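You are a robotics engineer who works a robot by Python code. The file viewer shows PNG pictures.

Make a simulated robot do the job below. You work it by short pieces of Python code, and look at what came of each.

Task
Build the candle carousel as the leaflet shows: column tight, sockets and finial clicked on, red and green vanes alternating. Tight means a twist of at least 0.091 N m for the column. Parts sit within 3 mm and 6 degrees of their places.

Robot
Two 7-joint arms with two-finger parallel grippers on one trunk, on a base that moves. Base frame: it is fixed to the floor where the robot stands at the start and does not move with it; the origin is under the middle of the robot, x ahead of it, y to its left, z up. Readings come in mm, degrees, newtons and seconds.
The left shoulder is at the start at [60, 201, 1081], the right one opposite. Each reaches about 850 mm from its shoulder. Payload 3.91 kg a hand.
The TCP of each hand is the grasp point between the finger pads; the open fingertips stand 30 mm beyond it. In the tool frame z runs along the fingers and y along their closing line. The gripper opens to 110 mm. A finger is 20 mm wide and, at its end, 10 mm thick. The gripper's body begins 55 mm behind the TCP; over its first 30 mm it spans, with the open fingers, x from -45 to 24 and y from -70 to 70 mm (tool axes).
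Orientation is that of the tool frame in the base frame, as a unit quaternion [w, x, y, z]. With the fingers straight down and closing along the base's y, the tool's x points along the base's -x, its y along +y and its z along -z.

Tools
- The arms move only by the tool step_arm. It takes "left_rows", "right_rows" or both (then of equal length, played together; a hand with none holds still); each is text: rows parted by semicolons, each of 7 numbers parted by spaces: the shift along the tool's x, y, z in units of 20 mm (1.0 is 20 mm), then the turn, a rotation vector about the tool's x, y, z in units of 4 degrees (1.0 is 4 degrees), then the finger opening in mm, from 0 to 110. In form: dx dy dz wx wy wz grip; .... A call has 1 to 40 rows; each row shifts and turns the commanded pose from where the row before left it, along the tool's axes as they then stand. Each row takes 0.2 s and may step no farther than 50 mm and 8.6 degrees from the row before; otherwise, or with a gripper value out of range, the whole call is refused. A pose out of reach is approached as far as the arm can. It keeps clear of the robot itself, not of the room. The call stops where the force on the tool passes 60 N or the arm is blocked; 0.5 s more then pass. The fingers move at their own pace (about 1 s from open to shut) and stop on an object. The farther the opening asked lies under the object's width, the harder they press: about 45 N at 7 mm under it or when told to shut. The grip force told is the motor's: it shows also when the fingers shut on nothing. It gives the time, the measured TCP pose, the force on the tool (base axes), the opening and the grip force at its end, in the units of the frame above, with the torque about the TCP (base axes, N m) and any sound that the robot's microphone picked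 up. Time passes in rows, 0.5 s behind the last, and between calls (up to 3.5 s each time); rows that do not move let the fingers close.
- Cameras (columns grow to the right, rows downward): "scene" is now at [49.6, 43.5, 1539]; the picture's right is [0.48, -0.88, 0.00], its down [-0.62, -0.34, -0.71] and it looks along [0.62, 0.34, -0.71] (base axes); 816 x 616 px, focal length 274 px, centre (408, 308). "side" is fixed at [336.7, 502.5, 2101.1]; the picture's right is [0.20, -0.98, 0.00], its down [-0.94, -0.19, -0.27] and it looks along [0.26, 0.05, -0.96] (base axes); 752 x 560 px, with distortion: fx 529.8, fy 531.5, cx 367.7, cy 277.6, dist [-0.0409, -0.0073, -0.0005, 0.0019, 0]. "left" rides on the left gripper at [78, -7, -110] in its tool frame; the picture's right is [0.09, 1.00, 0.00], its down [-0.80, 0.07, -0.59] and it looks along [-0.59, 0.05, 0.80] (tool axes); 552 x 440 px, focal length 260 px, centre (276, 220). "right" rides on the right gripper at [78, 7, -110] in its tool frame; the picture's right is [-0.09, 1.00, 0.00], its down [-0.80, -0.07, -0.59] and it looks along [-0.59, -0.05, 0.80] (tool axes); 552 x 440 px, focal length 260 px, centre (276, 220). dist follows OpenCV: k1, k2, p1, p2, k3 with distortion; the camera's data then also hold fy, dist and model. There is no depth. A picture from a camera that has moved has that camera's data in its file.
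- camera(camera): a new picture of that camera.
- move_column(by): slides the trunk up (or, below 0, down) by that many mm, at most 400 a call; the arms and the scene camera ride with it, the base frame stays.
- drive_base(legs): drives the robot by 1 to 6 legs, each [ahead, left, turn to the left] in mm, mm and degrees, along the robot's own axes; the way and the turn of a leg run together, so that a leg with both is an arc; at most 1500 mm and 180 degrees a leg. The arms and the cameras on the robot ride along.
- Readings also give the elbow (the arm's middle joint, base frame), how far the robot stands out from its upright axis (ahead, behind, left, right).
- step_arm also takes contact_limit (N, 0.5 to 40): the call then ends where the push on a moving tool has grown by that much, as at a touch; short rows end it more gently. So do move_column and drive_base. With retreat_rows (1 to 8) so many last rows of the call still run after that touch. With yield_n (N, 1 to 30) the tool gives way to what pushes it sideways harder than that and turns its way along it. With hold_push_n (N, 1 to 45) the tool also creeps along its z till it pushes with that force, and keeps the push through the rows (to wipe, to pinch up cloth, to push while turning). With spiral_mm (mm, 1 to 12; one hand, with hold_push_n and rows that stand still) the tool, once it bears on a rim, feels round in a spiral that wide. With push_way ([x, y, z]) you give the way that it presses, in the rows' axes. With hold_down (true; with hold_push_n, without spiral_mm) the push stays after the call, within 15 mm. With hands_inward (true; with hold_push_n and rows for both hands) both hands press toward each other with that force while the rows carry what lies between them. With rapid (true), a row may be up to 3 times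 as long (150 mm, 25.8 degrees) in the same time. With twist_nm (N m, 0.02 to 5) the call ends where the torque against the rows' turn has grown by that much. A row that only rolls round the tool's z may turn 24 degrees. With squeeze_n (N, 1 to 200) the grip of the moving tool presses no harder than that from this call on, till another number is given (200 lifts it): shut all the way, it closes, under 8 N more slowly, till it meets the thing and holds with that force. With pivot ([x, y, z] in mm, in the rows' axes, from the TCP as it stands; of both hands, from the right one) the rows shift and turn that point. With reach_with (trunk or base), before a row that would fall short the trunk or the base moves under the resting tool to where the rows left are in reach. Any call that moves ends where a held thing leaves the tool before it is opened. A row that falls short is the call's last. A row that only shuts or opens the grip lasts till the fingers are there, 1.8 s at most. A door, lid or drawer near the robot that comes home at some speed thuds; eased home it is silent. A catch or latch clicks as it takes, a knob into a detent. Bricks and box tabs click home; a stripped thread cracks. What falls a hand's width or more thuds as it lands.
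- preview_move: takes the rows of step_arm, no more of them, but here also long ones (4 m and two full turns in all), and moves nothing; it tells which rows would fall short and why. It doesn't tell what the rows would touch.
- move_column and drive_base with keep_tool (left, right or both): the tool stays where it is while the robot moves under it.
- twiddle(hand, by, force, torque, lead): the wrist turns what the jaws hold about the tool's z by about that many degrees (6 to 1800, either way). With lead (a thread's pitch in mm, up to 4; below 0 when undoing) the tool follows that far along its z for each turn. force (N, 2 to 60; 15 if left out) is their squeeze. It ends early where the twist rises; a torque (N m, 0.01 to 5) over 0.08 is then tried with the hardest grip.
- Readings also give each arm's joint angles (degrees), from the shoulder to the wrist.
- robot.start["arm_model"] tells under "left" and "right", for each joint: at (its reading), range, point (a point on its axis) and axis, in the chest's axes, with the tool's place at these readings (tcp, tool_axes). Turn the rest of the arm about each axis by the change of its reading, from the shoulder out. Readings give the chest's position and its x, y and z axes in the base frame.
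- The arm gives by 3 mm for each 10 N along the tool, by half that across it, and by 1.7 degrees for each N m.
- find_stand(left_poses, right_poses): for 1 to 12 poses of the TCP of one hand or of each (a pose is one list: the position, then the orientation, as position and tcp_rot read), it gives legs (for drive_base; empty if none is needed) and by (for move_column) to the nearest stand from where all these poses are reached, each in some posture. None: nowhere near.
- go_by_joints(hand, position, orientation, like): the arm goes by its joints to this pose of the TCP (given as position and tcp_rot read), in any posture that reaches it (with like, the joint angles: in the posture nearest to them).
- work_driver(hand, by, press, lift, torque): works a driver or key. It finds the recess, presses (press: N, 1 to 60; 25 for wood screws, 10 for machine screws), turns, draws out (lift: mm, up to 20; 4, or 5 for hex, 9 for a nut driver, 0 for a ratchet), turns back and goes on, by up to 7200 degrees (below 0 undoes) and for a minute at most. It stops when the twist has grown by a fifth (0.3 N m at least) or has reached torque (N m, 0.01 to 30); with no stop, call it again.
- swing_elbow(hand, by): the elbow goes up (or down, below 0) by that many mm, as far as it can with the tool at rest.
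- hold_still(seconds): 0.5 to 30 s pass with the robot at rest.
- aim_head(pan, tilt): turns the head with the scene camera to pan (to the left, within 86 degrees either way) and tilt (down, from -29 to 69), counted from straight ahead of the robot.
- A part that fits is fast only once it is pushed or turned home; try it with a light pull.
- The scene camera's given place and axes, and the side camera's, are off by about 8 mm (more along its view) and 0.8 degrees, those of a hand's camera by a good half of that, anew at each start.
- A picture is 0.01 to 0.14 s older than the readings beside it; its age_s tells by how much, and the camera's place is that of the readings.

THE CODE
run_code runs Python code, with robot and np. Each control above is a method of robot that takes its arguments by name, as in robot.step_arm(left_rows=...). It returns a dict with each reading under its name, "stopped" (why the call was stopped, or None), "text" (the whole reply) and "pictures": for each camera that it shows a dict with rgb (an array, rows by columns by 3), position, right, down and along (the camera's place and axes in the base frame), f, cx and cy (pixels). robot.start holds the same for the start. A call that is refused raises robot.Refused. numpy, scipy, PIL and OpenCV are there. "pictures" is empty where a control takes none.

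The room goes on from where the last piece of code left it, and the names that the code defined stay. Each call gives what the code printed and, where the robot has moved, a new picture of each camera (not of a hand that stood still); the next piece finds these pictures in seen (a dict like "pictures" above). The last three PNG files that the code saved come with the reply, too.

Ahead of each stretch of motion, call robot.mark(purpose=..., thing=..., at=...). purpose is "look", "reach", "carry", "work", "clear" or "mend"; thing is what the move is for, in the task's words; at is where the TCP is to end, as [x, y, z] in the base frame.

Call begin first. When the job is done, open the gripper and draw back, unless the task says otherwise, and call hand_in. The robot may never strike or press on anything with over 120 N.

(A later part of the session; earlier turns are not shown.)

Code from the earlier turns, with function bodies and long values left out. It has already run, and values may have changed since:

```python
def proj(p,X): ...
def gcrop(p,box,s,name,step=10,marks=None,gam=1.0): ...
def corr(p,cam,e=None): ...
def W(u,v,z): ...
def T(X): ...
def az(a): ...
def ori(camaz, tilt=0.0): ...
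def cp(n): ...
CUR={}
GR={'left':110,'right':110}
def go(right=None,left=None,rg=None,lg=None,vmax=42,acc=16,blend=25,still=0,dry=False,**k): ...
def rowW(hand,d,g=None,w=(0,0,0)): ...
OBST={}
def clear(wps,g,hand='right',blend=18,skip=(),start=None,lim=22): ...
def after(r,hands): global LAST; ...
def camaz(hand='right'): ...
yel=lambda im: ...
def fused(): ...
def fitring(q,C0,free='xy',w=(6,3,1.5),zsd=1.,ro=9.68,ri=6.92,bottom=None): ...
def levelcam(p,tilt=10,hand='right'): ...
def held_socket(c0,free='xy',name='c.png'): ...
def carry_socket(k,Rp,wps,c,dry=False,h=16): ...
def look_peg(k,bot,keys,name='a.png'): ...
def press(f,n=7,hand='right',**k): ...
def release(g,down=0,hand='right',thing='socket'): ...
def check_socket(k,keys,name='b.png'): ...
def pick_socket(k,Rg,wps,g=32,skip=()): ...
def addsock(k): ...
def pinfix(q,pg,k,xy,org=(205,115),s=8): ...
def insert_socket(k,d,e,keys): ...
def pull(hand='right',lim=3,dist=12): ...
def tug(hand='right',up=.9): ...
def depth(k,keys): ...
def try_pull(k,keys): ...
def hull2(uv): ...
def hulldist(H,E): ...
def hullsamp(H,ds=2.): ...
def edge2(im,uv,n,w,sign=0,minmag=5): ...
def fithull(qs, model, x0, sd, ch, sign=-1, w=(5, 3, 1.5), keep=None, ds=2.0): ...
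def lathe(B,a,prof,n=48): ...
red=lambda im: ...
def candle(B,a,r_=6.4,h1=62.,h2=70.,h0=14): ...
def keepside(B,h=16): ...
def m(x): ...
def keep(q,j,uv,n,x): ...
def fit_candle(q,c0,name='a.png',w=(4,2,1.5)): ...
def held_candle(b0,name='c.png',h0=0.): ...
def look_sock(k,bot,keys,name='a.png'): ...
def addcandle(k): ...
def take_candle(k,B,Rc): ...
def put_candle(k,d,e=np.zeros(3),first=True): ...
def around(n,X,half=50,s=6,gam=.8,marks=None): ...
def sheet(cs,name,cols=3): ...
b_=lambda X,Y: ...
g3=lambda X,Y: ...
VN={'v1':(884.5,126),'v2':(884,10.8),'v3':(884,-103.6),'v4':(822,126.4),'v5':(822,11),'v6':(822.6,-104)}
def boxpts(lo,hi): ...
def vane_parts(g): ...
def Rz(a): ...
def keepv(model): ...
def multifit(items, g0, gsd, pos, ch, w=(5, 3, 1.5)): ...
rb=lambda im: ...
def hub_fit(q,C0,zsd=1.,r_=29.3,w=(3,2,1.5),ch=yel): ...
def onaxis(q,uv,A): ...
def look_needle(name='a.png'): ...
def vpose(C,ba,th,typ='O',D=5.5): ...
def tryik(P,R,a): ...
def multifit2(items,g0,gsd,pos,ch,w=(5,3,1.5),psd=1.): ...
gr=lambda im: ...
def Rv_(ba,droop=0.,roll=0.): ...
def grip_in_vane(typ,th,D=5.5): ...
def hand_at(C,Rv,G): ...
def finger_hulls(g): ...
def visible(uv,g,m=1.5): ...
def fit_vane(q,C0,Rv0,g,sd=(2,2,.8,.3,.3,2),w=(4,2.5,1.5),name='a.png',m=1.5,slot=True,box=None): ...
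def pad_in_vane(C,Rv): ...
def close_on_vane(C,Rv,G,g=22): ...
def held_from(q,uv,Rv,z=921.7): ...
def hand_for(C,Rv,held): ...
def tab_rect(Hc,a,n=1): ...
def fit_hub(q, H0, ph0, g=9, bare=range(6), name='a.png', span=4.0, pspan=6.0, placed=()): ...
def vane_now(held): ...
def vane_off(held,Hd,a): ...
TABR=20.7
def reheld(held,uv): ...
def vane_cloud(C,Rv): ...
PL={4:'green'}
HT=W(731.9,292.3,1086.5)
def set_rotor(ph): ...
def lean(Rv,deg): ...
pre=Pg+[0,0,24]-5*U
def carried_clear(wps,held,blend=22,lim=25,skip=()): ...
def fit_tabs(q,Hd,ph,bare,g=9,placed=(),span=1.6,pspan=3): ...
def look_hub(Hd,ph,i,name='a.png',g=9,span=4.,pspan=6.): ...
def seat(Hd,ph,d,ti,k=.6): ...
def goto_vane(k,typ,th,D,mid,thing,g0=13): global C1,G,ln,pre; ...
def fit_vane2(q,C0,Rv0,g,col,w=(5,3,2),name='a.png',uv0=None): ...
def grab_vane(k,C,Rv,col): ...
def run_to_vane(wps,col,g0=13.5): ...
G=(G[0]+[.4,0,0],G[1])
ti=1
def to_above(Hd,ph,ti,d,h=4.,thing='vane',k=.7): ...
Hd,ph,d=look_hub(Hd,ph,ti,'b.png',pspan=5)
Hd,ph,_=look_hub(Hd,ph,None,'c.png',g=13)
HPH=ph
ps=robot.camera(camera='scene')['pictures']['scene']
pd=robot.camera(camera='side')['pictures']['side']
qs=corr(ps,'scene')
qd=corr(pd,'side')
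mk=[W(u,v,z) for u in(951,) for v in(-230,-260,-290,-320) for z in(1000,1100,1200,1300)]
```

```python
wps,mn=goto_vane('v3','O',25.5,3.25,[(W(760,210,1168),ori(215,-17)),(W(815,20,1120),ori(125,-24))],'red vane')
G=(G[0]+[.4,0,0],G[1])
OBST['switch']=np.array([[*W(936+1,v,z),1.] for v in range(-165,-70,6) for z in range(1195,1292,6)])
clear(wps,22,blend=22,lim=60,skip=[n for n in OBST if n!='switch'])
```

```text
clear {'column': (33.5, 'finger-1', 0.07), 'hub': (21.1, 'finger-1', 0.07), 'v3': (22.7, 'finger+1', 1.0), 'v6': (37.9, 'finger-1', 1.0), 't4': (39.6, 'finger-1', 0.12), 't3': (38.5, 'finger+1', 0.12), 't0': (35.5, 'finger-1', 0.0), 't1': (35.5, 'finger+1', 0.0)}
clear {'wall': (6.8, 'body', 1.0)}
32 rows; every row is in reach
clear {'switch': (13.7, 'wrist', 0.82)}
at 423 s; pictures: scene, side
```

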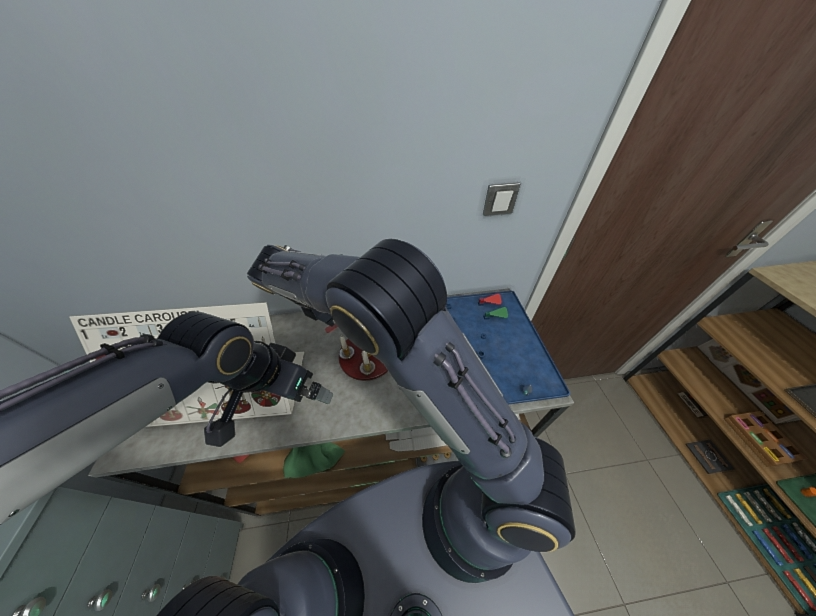

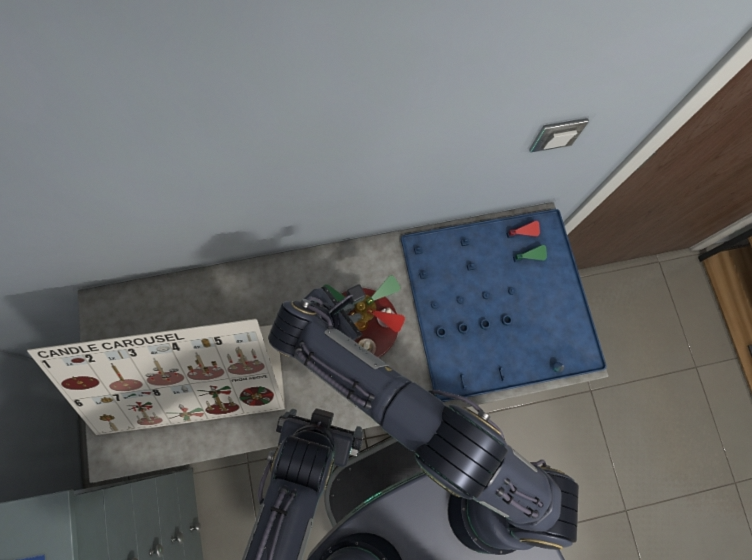

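```python
wps[2]=(W(785,15,1095),ori(125,-24));wps[3]=(pre+[0,0,45]+W(-28,0,0),wps[3][1])
clear(wps,22,blend=22,lim=45,skip=('hub','column','t0','t1'));go(right=wps,dry=True,blend=22,vmax=38,acc=10)
C,Rv=run_to_vane(wps,'red',13)
```

```text
clear {'wall': (6.8, 'body', 1.0), 'v3': (22.7, 'finger+1', 1.0), 'v6': (37.9, 'finger-1', 1.0), 't4': (26.4, 'finger-1', 0.0), 't3': (15.6, 'finger+1', 0.0), 'switch': (32.5, 'wrist', 1.0)}
36 rows; every row is in reach
t 431.4  {'right_mean force': [0.23, -0.31, -0.07]}
  right [ 878.3 -115.5  972. ] rd [ 0.1  0.6 -1.9] F [ 0.3  0.1 -0.1] grip 21.6 0.0 q [24, 63, -49, 40, 54, 88, 48] elb [ 628.  -37. 1248.]
   err [-0.2  1.2 -2.1] [ 0.4  -0.04  0.02]
vane d [ 0.2  -1.24 -0.87] 96 61 px [276.4 193.9]
[ 882.76 -103.8   921.69]
at 431 s; pictures: scene, right, side, a.png
```

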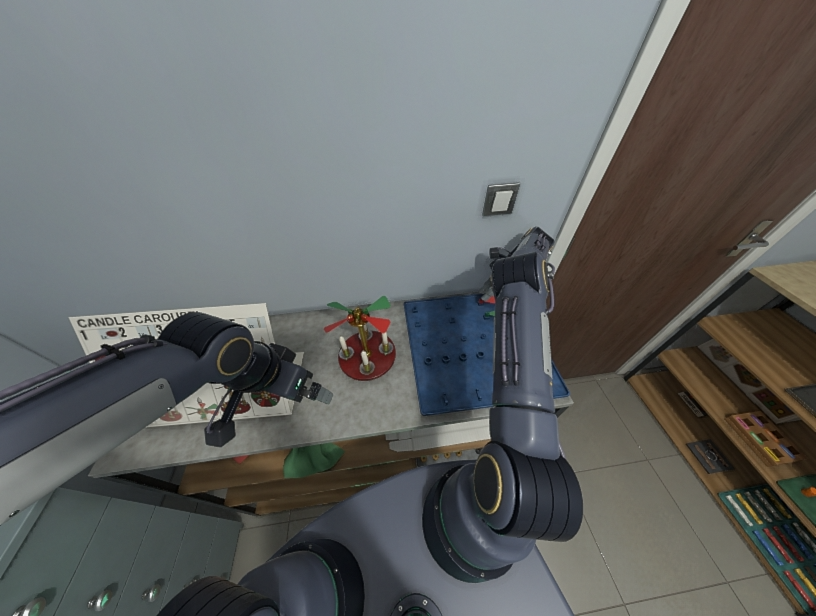

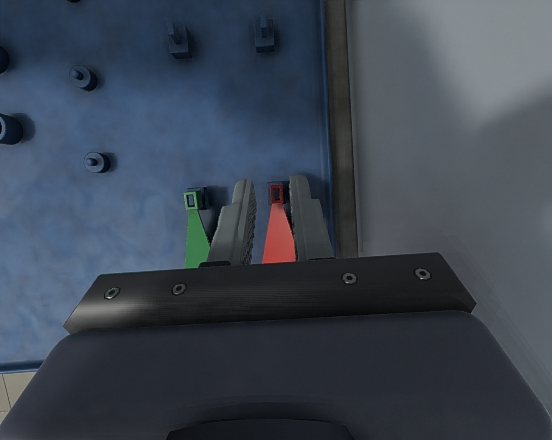

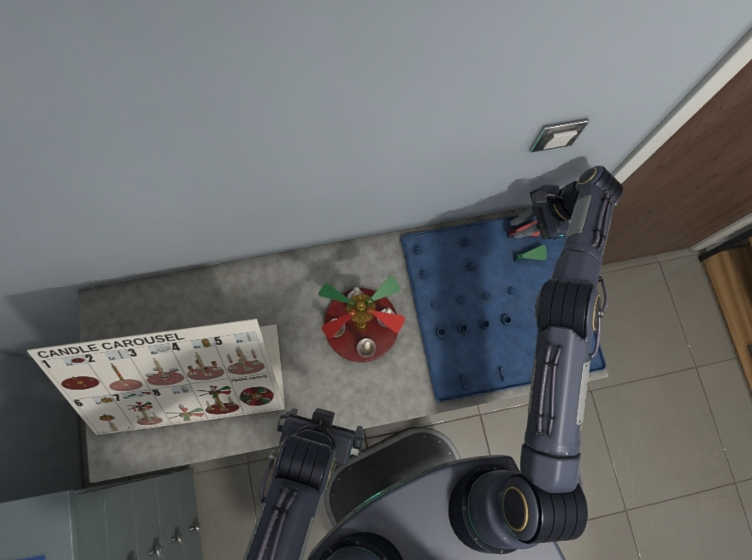

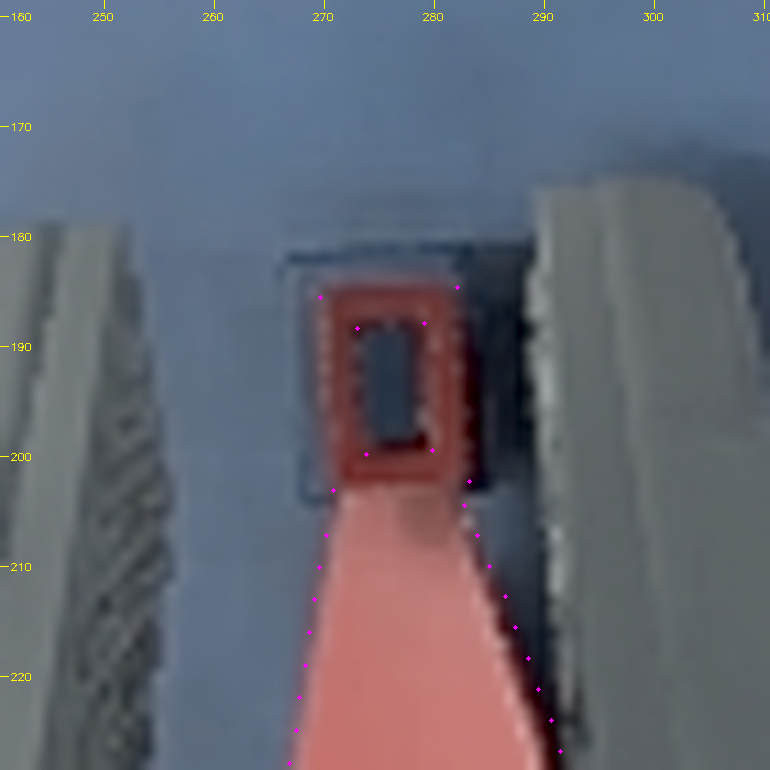

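```python
def zfused(): return (CUR['right'][0][2]+LAST['right_position'][2]+1.3)/2
def close_on_vane(C,Rv,G,g=22):
    P,R=CUR['right'];Pg,Rg=hand_at(C,Rv,G);dd=Pg-P;dd[2]=Pg[2]-zfused();print('trim',T(dd).round(1))
    r=robot.step_arm(right_rows=rowW('right',dd*.85,g)+'; 0 0 0 0 0 0 0',squeeze_n=22);GR['right']=0;after(r,['right']);print('   z aim',Pg[2].round(1),'fused',round(zfused(),1));return r
C,Rv=grab_vane('v3',C,Rv,'red')
```

```text
t 432.8  
  right [ 881.  -118.1  950. ] rd [ 0.7  1.3 -1.2] F [ 0.6 -1.   1.3] grip 21.6 0.1 q [25, 65, -48, 39, 55, 86, 49] elb [ 628.  -42. 1235.]
   err [-0.1 -0.7 -0.1] [-0.06  0.32 -0.08]
vane d [ 0.69 -0.26  0.59] 107 56 px [272.1 192.1]
pad corner in vane [ 6.88 -0.02 -3.3 ] yaw 0.69 roll -0.29
trim [-0.1  0.   0. ]
t 434.1  
  right [ 881.3 -117.6  949.4] rd [ 0.5  1.  -0.8] F [-0.7  1.1  0.5] grip 8.6 22.9 q [26, 66, -48, 39, 55, 87, 49] elb [ 634.  -42. 1231.]
   z aim 950.1 fused 949.6
at 434 s; pictures: scene, right, side, b.png, c.png
```

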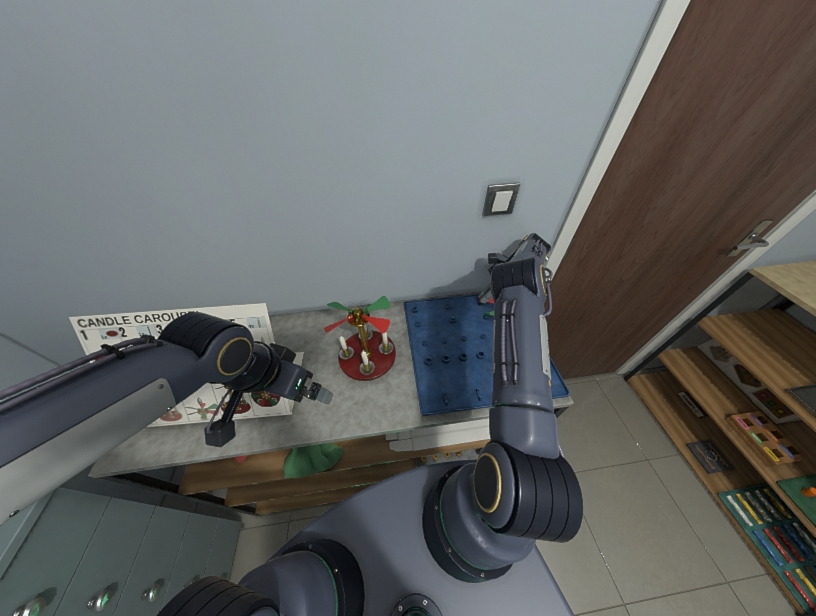

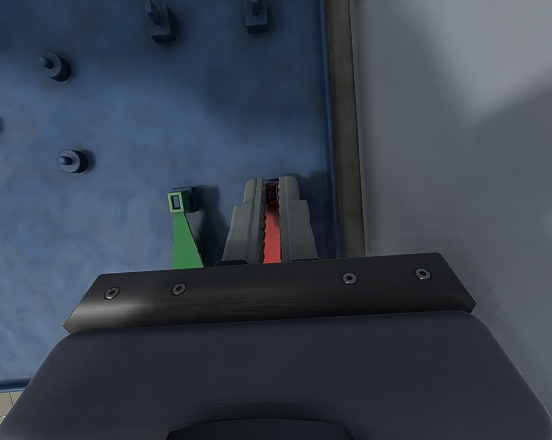

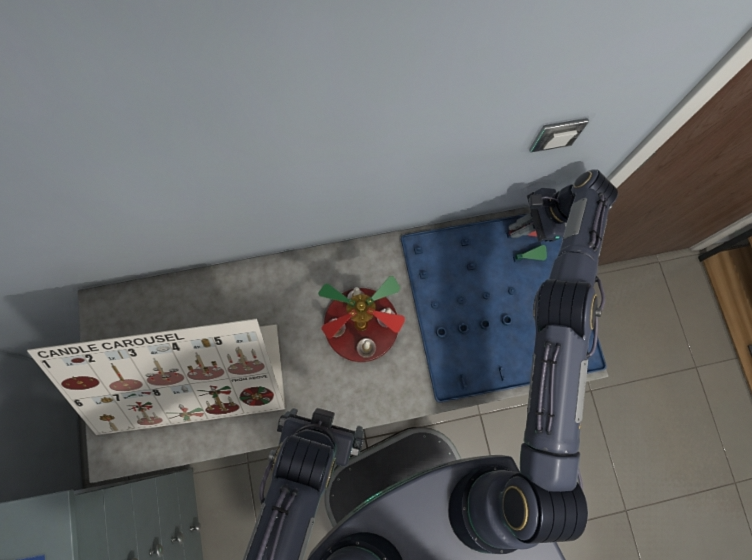

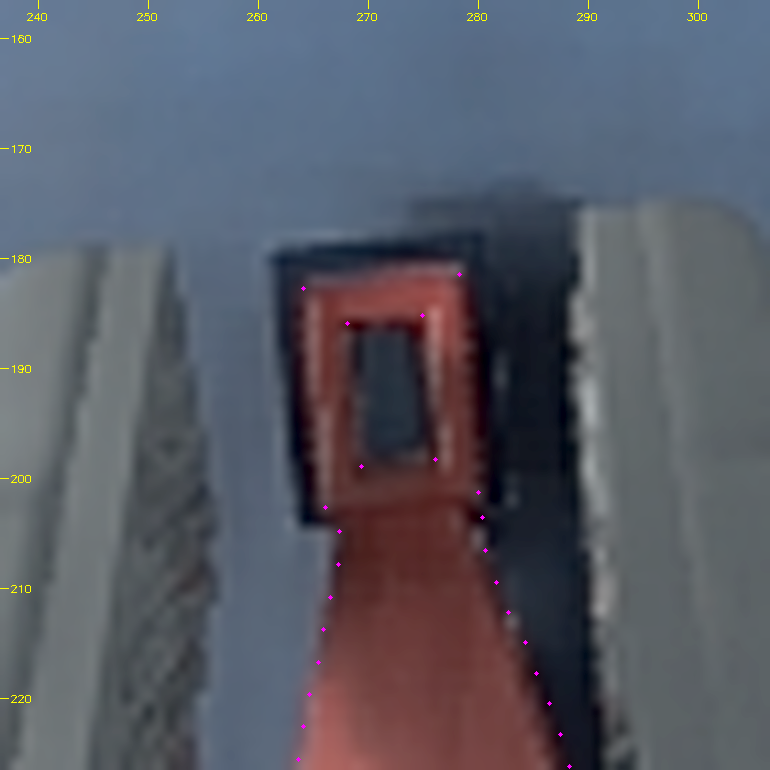

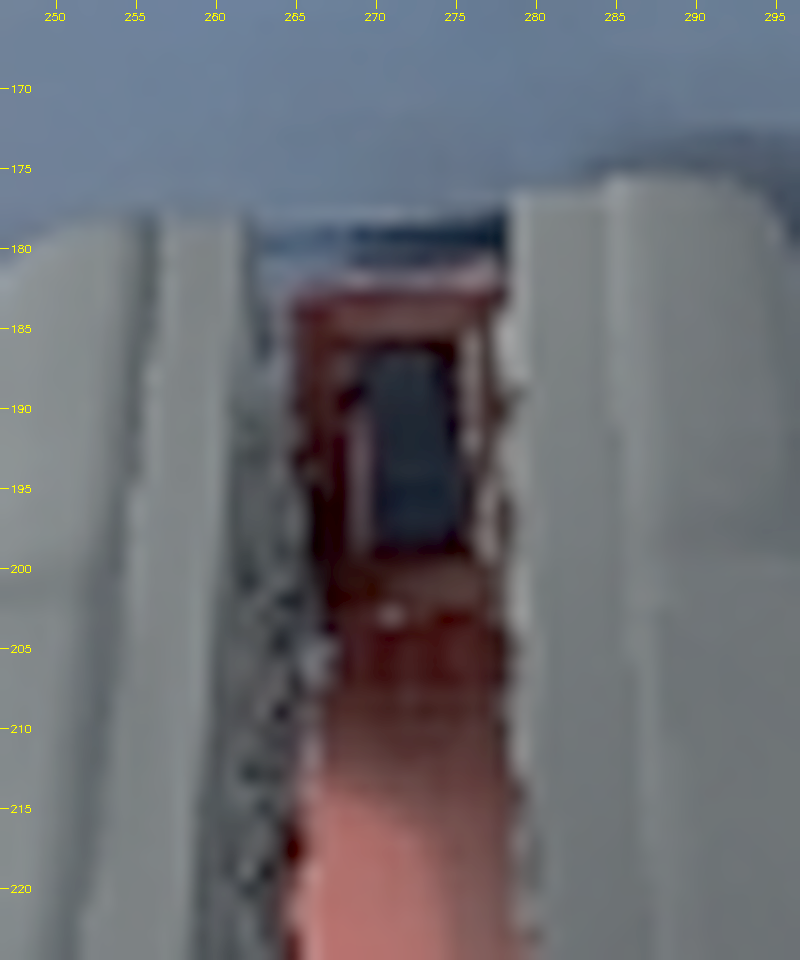

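```python
print(T(CUR['right'][0]), camaz())
```

```text
[ 881.3  -117.63  949.39] 90.5502602458349
at 434 s; pictures: none, as the robot has not moved
```

```python
held=held_from(cp('v3c'),(272.2,192.2),lean(Rv_(270,3),3)); OBST.pop('v3',None); ti=5
ba=HPH+60*ti
Ph,Rh=hand_for(HT+TABR*az(ba)+[0,0,27],Rv_(ba),held)
print(T(Ph), T(Rh[:,0]).round(2), T(Rh[:,2]).round(2))
P,R=CUR['right']
print(T(R[:,0]).round(2), T(R[:,2]).round(2))
wps=[(P+[0,0,26],R),(P+W(-30,10,55),R),(W(790,20,1095),ori(115,-23)),(W(775,200,1165),ori(160,-18)),(Ph+[0,0,25],Rh),(Ph,Rh)]
clear(wps,9,blend=22,lim=40);carried_clear(wps,held,lim=40)
sm=go(right=wps,dry=True,blend=22,vmax=42,acc=9)
```

```text
held C [-1.3   0.01 30.87]
[ 764.68  289.74 1141.9 ] [-0.9   0.07  0.43] [-0.43  0.03 -0.9 ]
[-0.01  0.88  0.48] [ 0.04  0.48 -0.88]
clear {'column': (28.7, 'finger-1', 1.0), 'wall': (4.1, 'body', 0.01), 'hub': (17.4, 'finger-1', 1.0), 'v6': (35.4, 'finger-1', 0.0), 't4': (27.3, 'finger-1', 1.0), 't3': (36.8, 'finger-1', 1.0), 't0': (28.4, 'finger+1', 1.0), 't1': (36.8, 'finger+1', 1.0), 'switch': (32.1, 'wrist', 0.05)}
carried {'column': (17.6, 1.0), 'hub': (11.8, 1.0), 'v6': (27.3, 0.06), 't4': (20.0, 1.0), 't3': (31.0, 1.0), 't0': (20.0, 1.0), 't1': (31.0, 1.0)}
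19 rows; every row is in reach
at 434 s; pictures: scene, side
```

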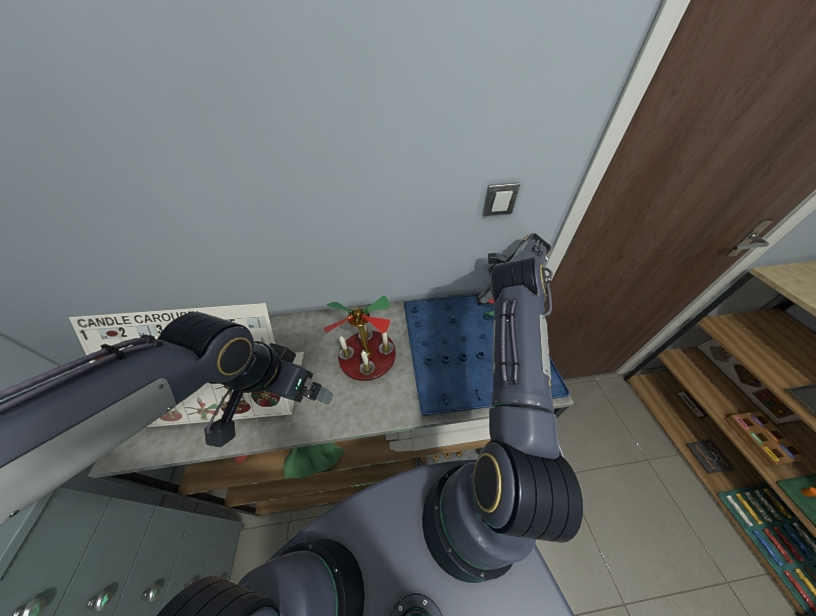

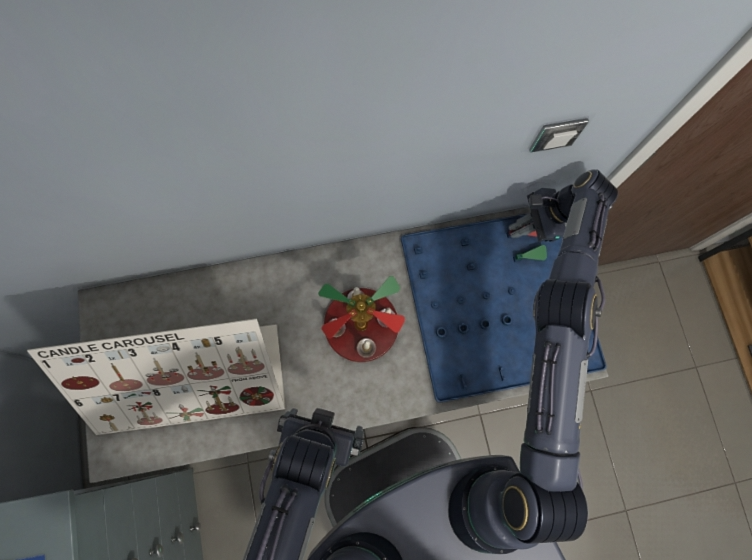

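```python
m=clear(wps[2:],9,blend=22,lim=60,start=wps[1])
if m>12:
    robot.mark(purpose='carry',thing='red vane',at=(Ph-[0,0,27]).tolist())
    r=go(right=wps,blend=22,vmax=38,acc=8,still=2)
    Hd,ph,d=look_hub(HT,HPH,ti);print(T(Hd),ph)
```

```text
clear {'column': (28.7, 'finger-1', 1.0), 'wall': (34.0, 'body', 0.0), 'hub': (17.4, 'finger-1', 1.0), 'v6': (52.8, 'finger-1', 0.0), 't4': (27.3, 'finger-1', 1.0), 't3': (36.8, 'finger-1', 1.0), 't0': (28.4, 'finger+1', 1.0), 't1': (36.8, 'finger+1', 1.0), 'switch': (37.3, 'wrist', 0.06)}
t 439.3  {'right_mean force': [-0.03, 0.04, -0.32]}
  right [ 763.9  290.1 1138.4] rd [ 0.8  1.6 -1.2] F [ 0.4  0.2 -0.3] grip 8.6 22.3 q [-28, 61, -42, 43, 26, 109, 23] elb [ 551.  194. 1345.]
   err [-0.8  0.4 -3.5] [-0.16 -0.27 -0.12]
hub [ 731.68  291.44 1086.37] rim 51 46 phase 54.798890989108266 score 471 315
   tabs shift [-0.43  0.05  0.09] used [0, 1, 2, 3, 4]
   tab from block foot: out 0.06 side -1.32 down 9.59; roll -0.1 droop -0.3 yaw 0.5
[ 731.25  291.5  1086.37] 54.88624460631294
at 439 s; pictures: scene, right, side, a.png
```

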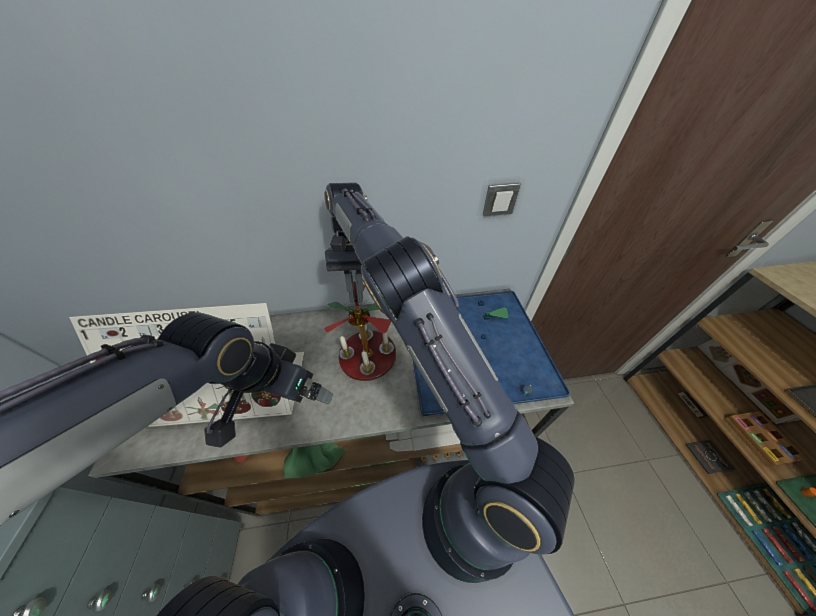

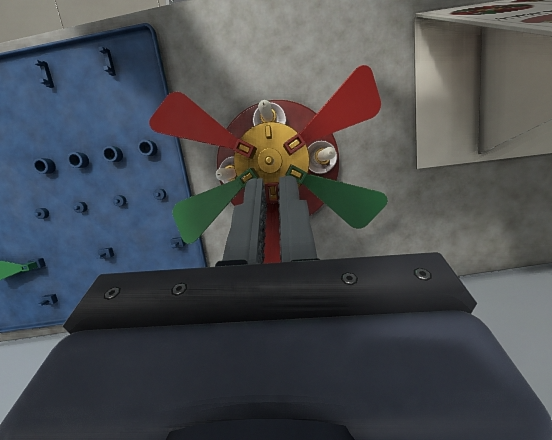

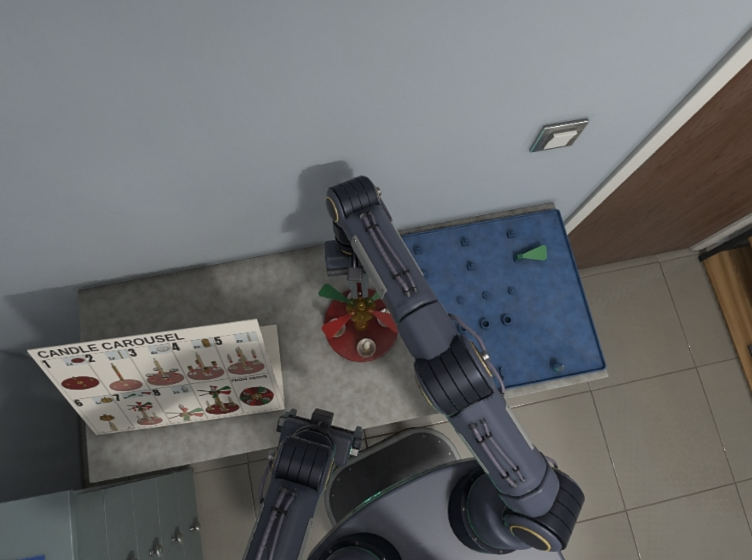

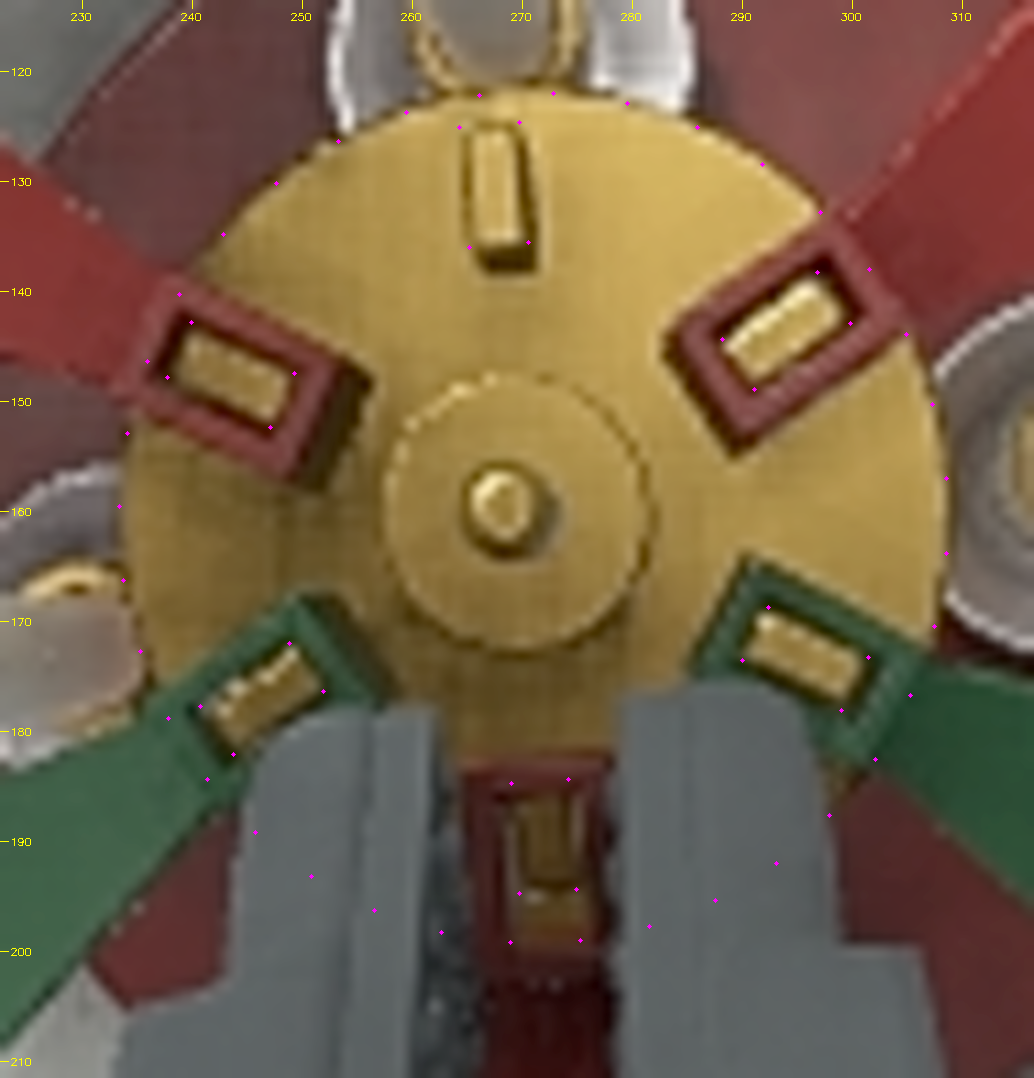

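```python
held=reheld(held,(272.2,192.3))
Hd,ph,d=to_above(Hd,ph,ti,d,thing='red vane');print(T(Hd),ph)
```

```text
held C [-1.36  0.01 30.85]
t 440.2  {'right_mean force': [0.01, -0.89, -0.04]}
  right [ 763.6  289.  1133.3] rd [ 1.1  1.7 -1.6] F [-0.2  0.1  0.3] grip 8.6 22.5 q [-28, 61, -42, 43, 26, 109, 23] elb [ 553.  192. 1347.]
   err [-0.4  0.1  0.5] [-0.13  0.3   0.12]
hub [ 731.06  292.03 1086.39] rim 51 49 phase 54.88624460631294 score 527 457
   tabs shift [-0.33  0.05  0.1 ] used [0, 1, 2, 3, 4]
   tab from block foot: out 0.04 side 0.29 down 4.56; roll -0.2 droop 0.3 yaw 0.0
[ 730.73  292.08 1086.39] 54.98247727166937
at 440 s; pictures: scene, right, side, a.png
```

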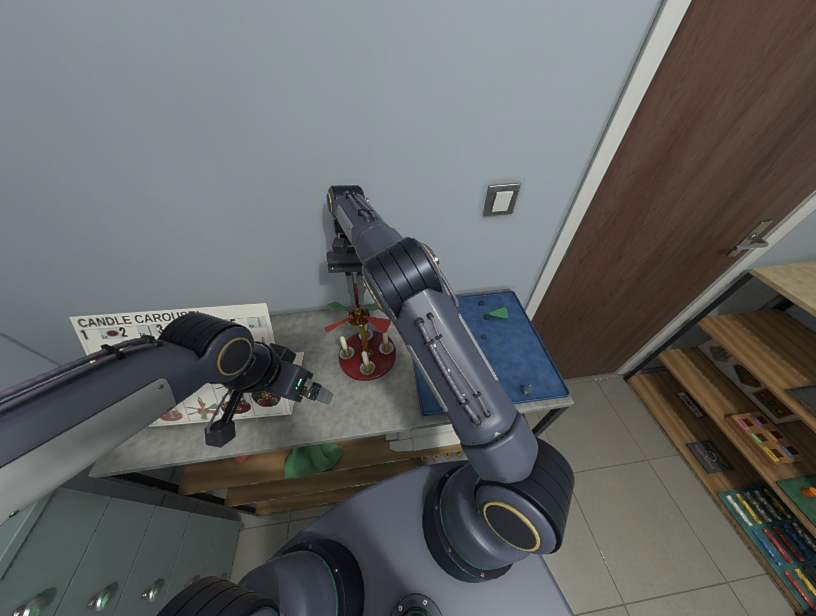

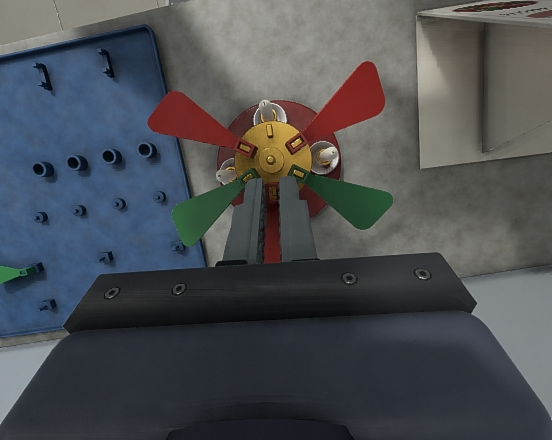

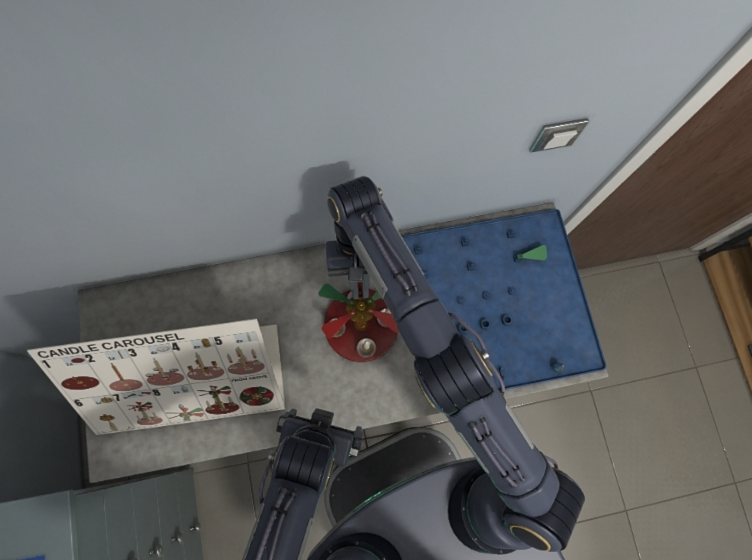

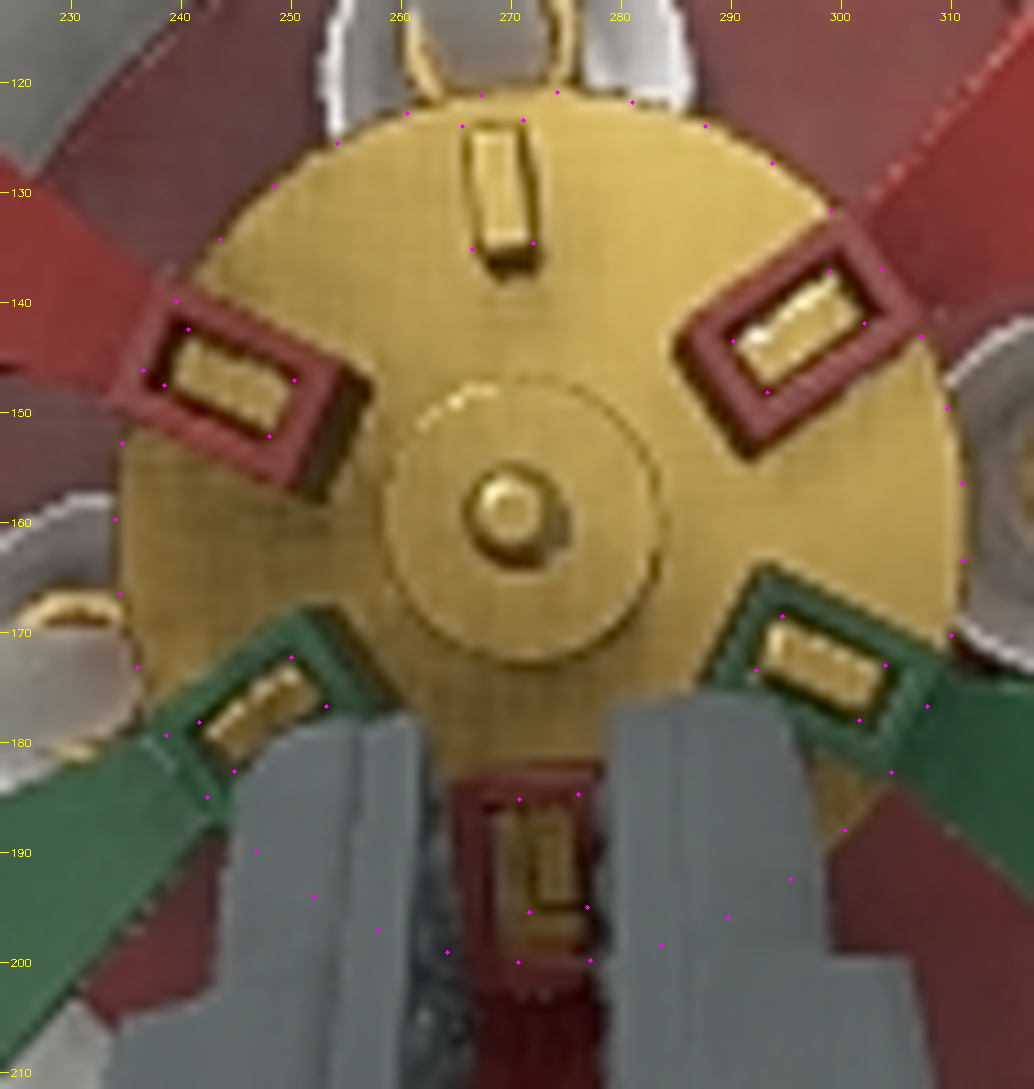

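```python
robot.mark(purpose='carry',thing='red vane',at=(CUR['right'][0]-[0,0,18]).tolist())
Hd,ph,d=seat(Hd,ph,d,ti,k=.85);print(T(Hd),ph)
```

```text
t 443.2 STOP stopped in row 12 (right hand): the force on the tool changed by as much as was asked; the commanded pose now  
  right [ 764.6  289.3 1114.4] rd [-0.7  1.8 -1.6] F [ 0.4  0.8 -0.3] grip 8.6 22.8 q [-28, 62, -42, 46, 26, 106, 22] elb [ 556.  193. 1340.]
   sank 18.9 of 22.957928936689903
hub [ 732.11  291.8  1086.34] rim 51 44 phase 54.48247727166937 score 500 341
   tabs shift [0.24 0.33 0.78] used [0, 1, 2, 3, 4]
   tab from block foot: out 0.59 side 0.19 down -14.27; roll -0.2 droop 0.2 yaw -0.3
[ 732.35  292.12 1086.34] 55.26119643488909
at 443 s; pictures: scene, right, side, b.png
```

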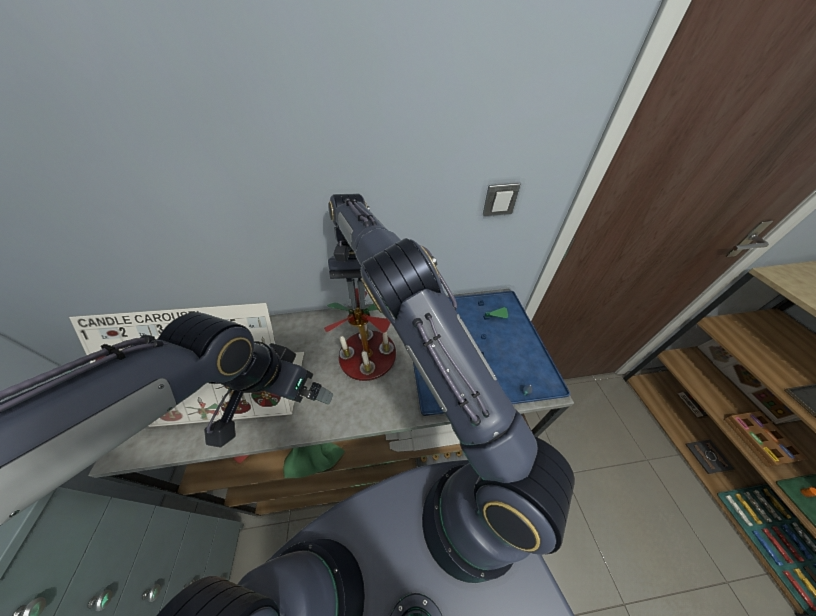

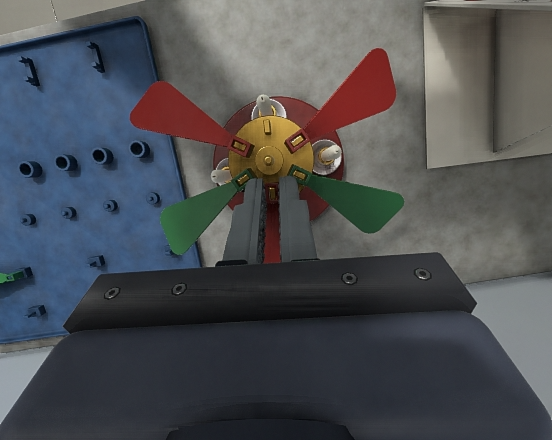

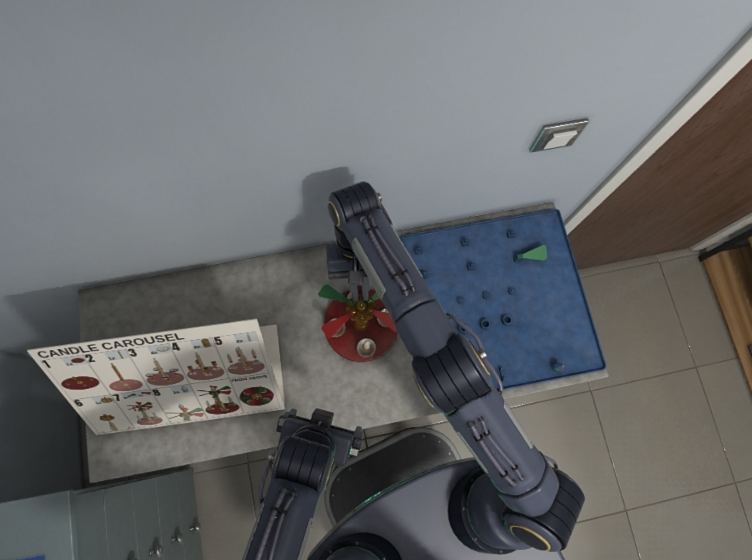

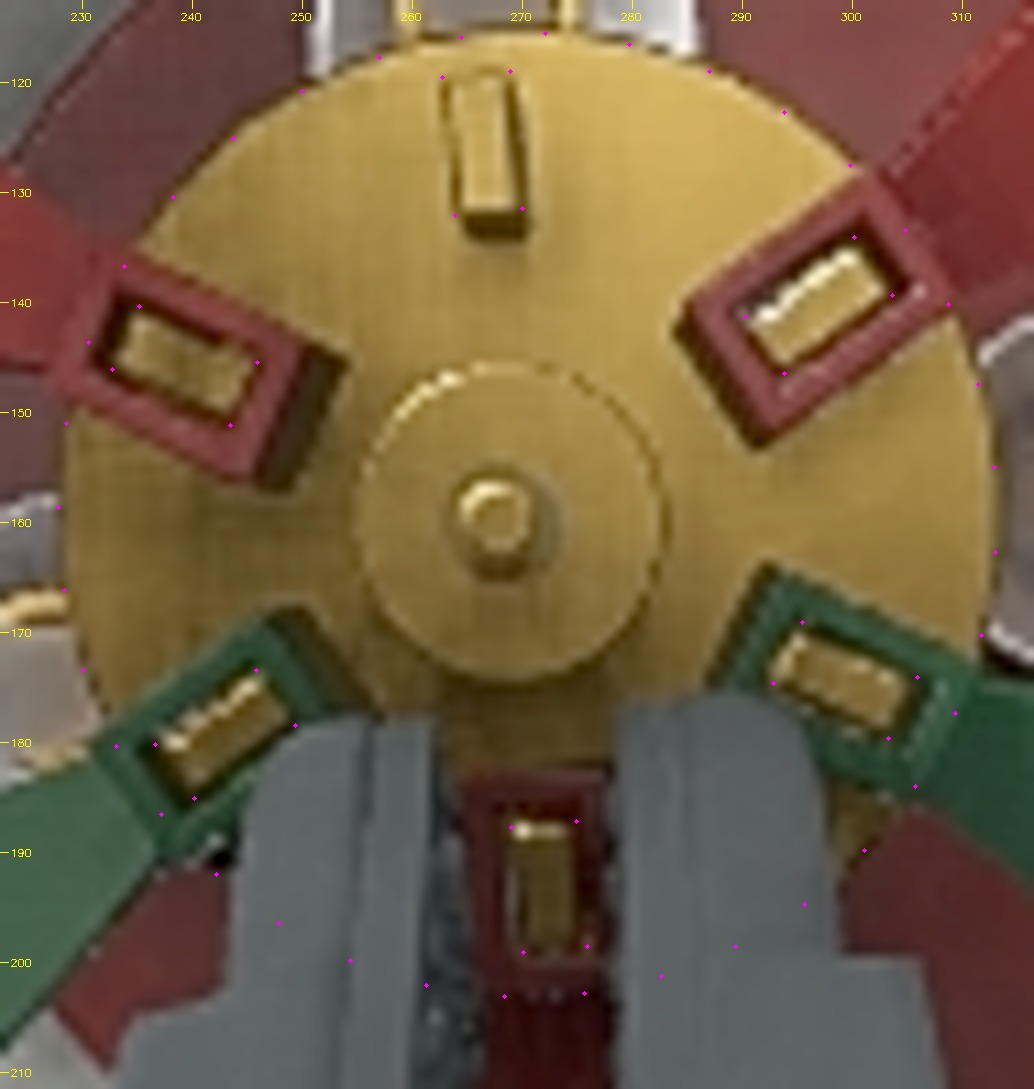

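```python
r=release(13,thing='red vane');PL[5]='red'
Hd,ph,_=look_hub(Hd,ph,None,g=13);HPH=ph;set_rotor(ph);print(T(Hd),ph)
print(VN)
```

```text
t 444.3  {'right_mean force': [-0.08, 0.23, -0.16]}
  right [ 764.7  289.2 1114.7] rd [-0.8  1.9 -1.6] F [-0.2  0.1  1.3] grip 12.4 0.0 q [-28, 62, -42, 46, 26, 106, 22] elb [ 556.  193. 1340.]
hub [ 732.07  291.73 1086.35] rim 51 45 phase 54.76119643488909 score 449 292
   tabs shift [ 0.33  0.2  -0.  ] used [0, 1, 2, 3, 4]
[ 732.4   291.92 1086.35] 54.75684053799115
{'v1': (884.5, 126), 'v2': (884, 10.8), 'v3': (884, -103.6), 'v4': (822, 126.4), 'v5': (822, 11), 'v6': (822.6, -104)}
at 444 s; pictures: scene, right, side, a.png
```

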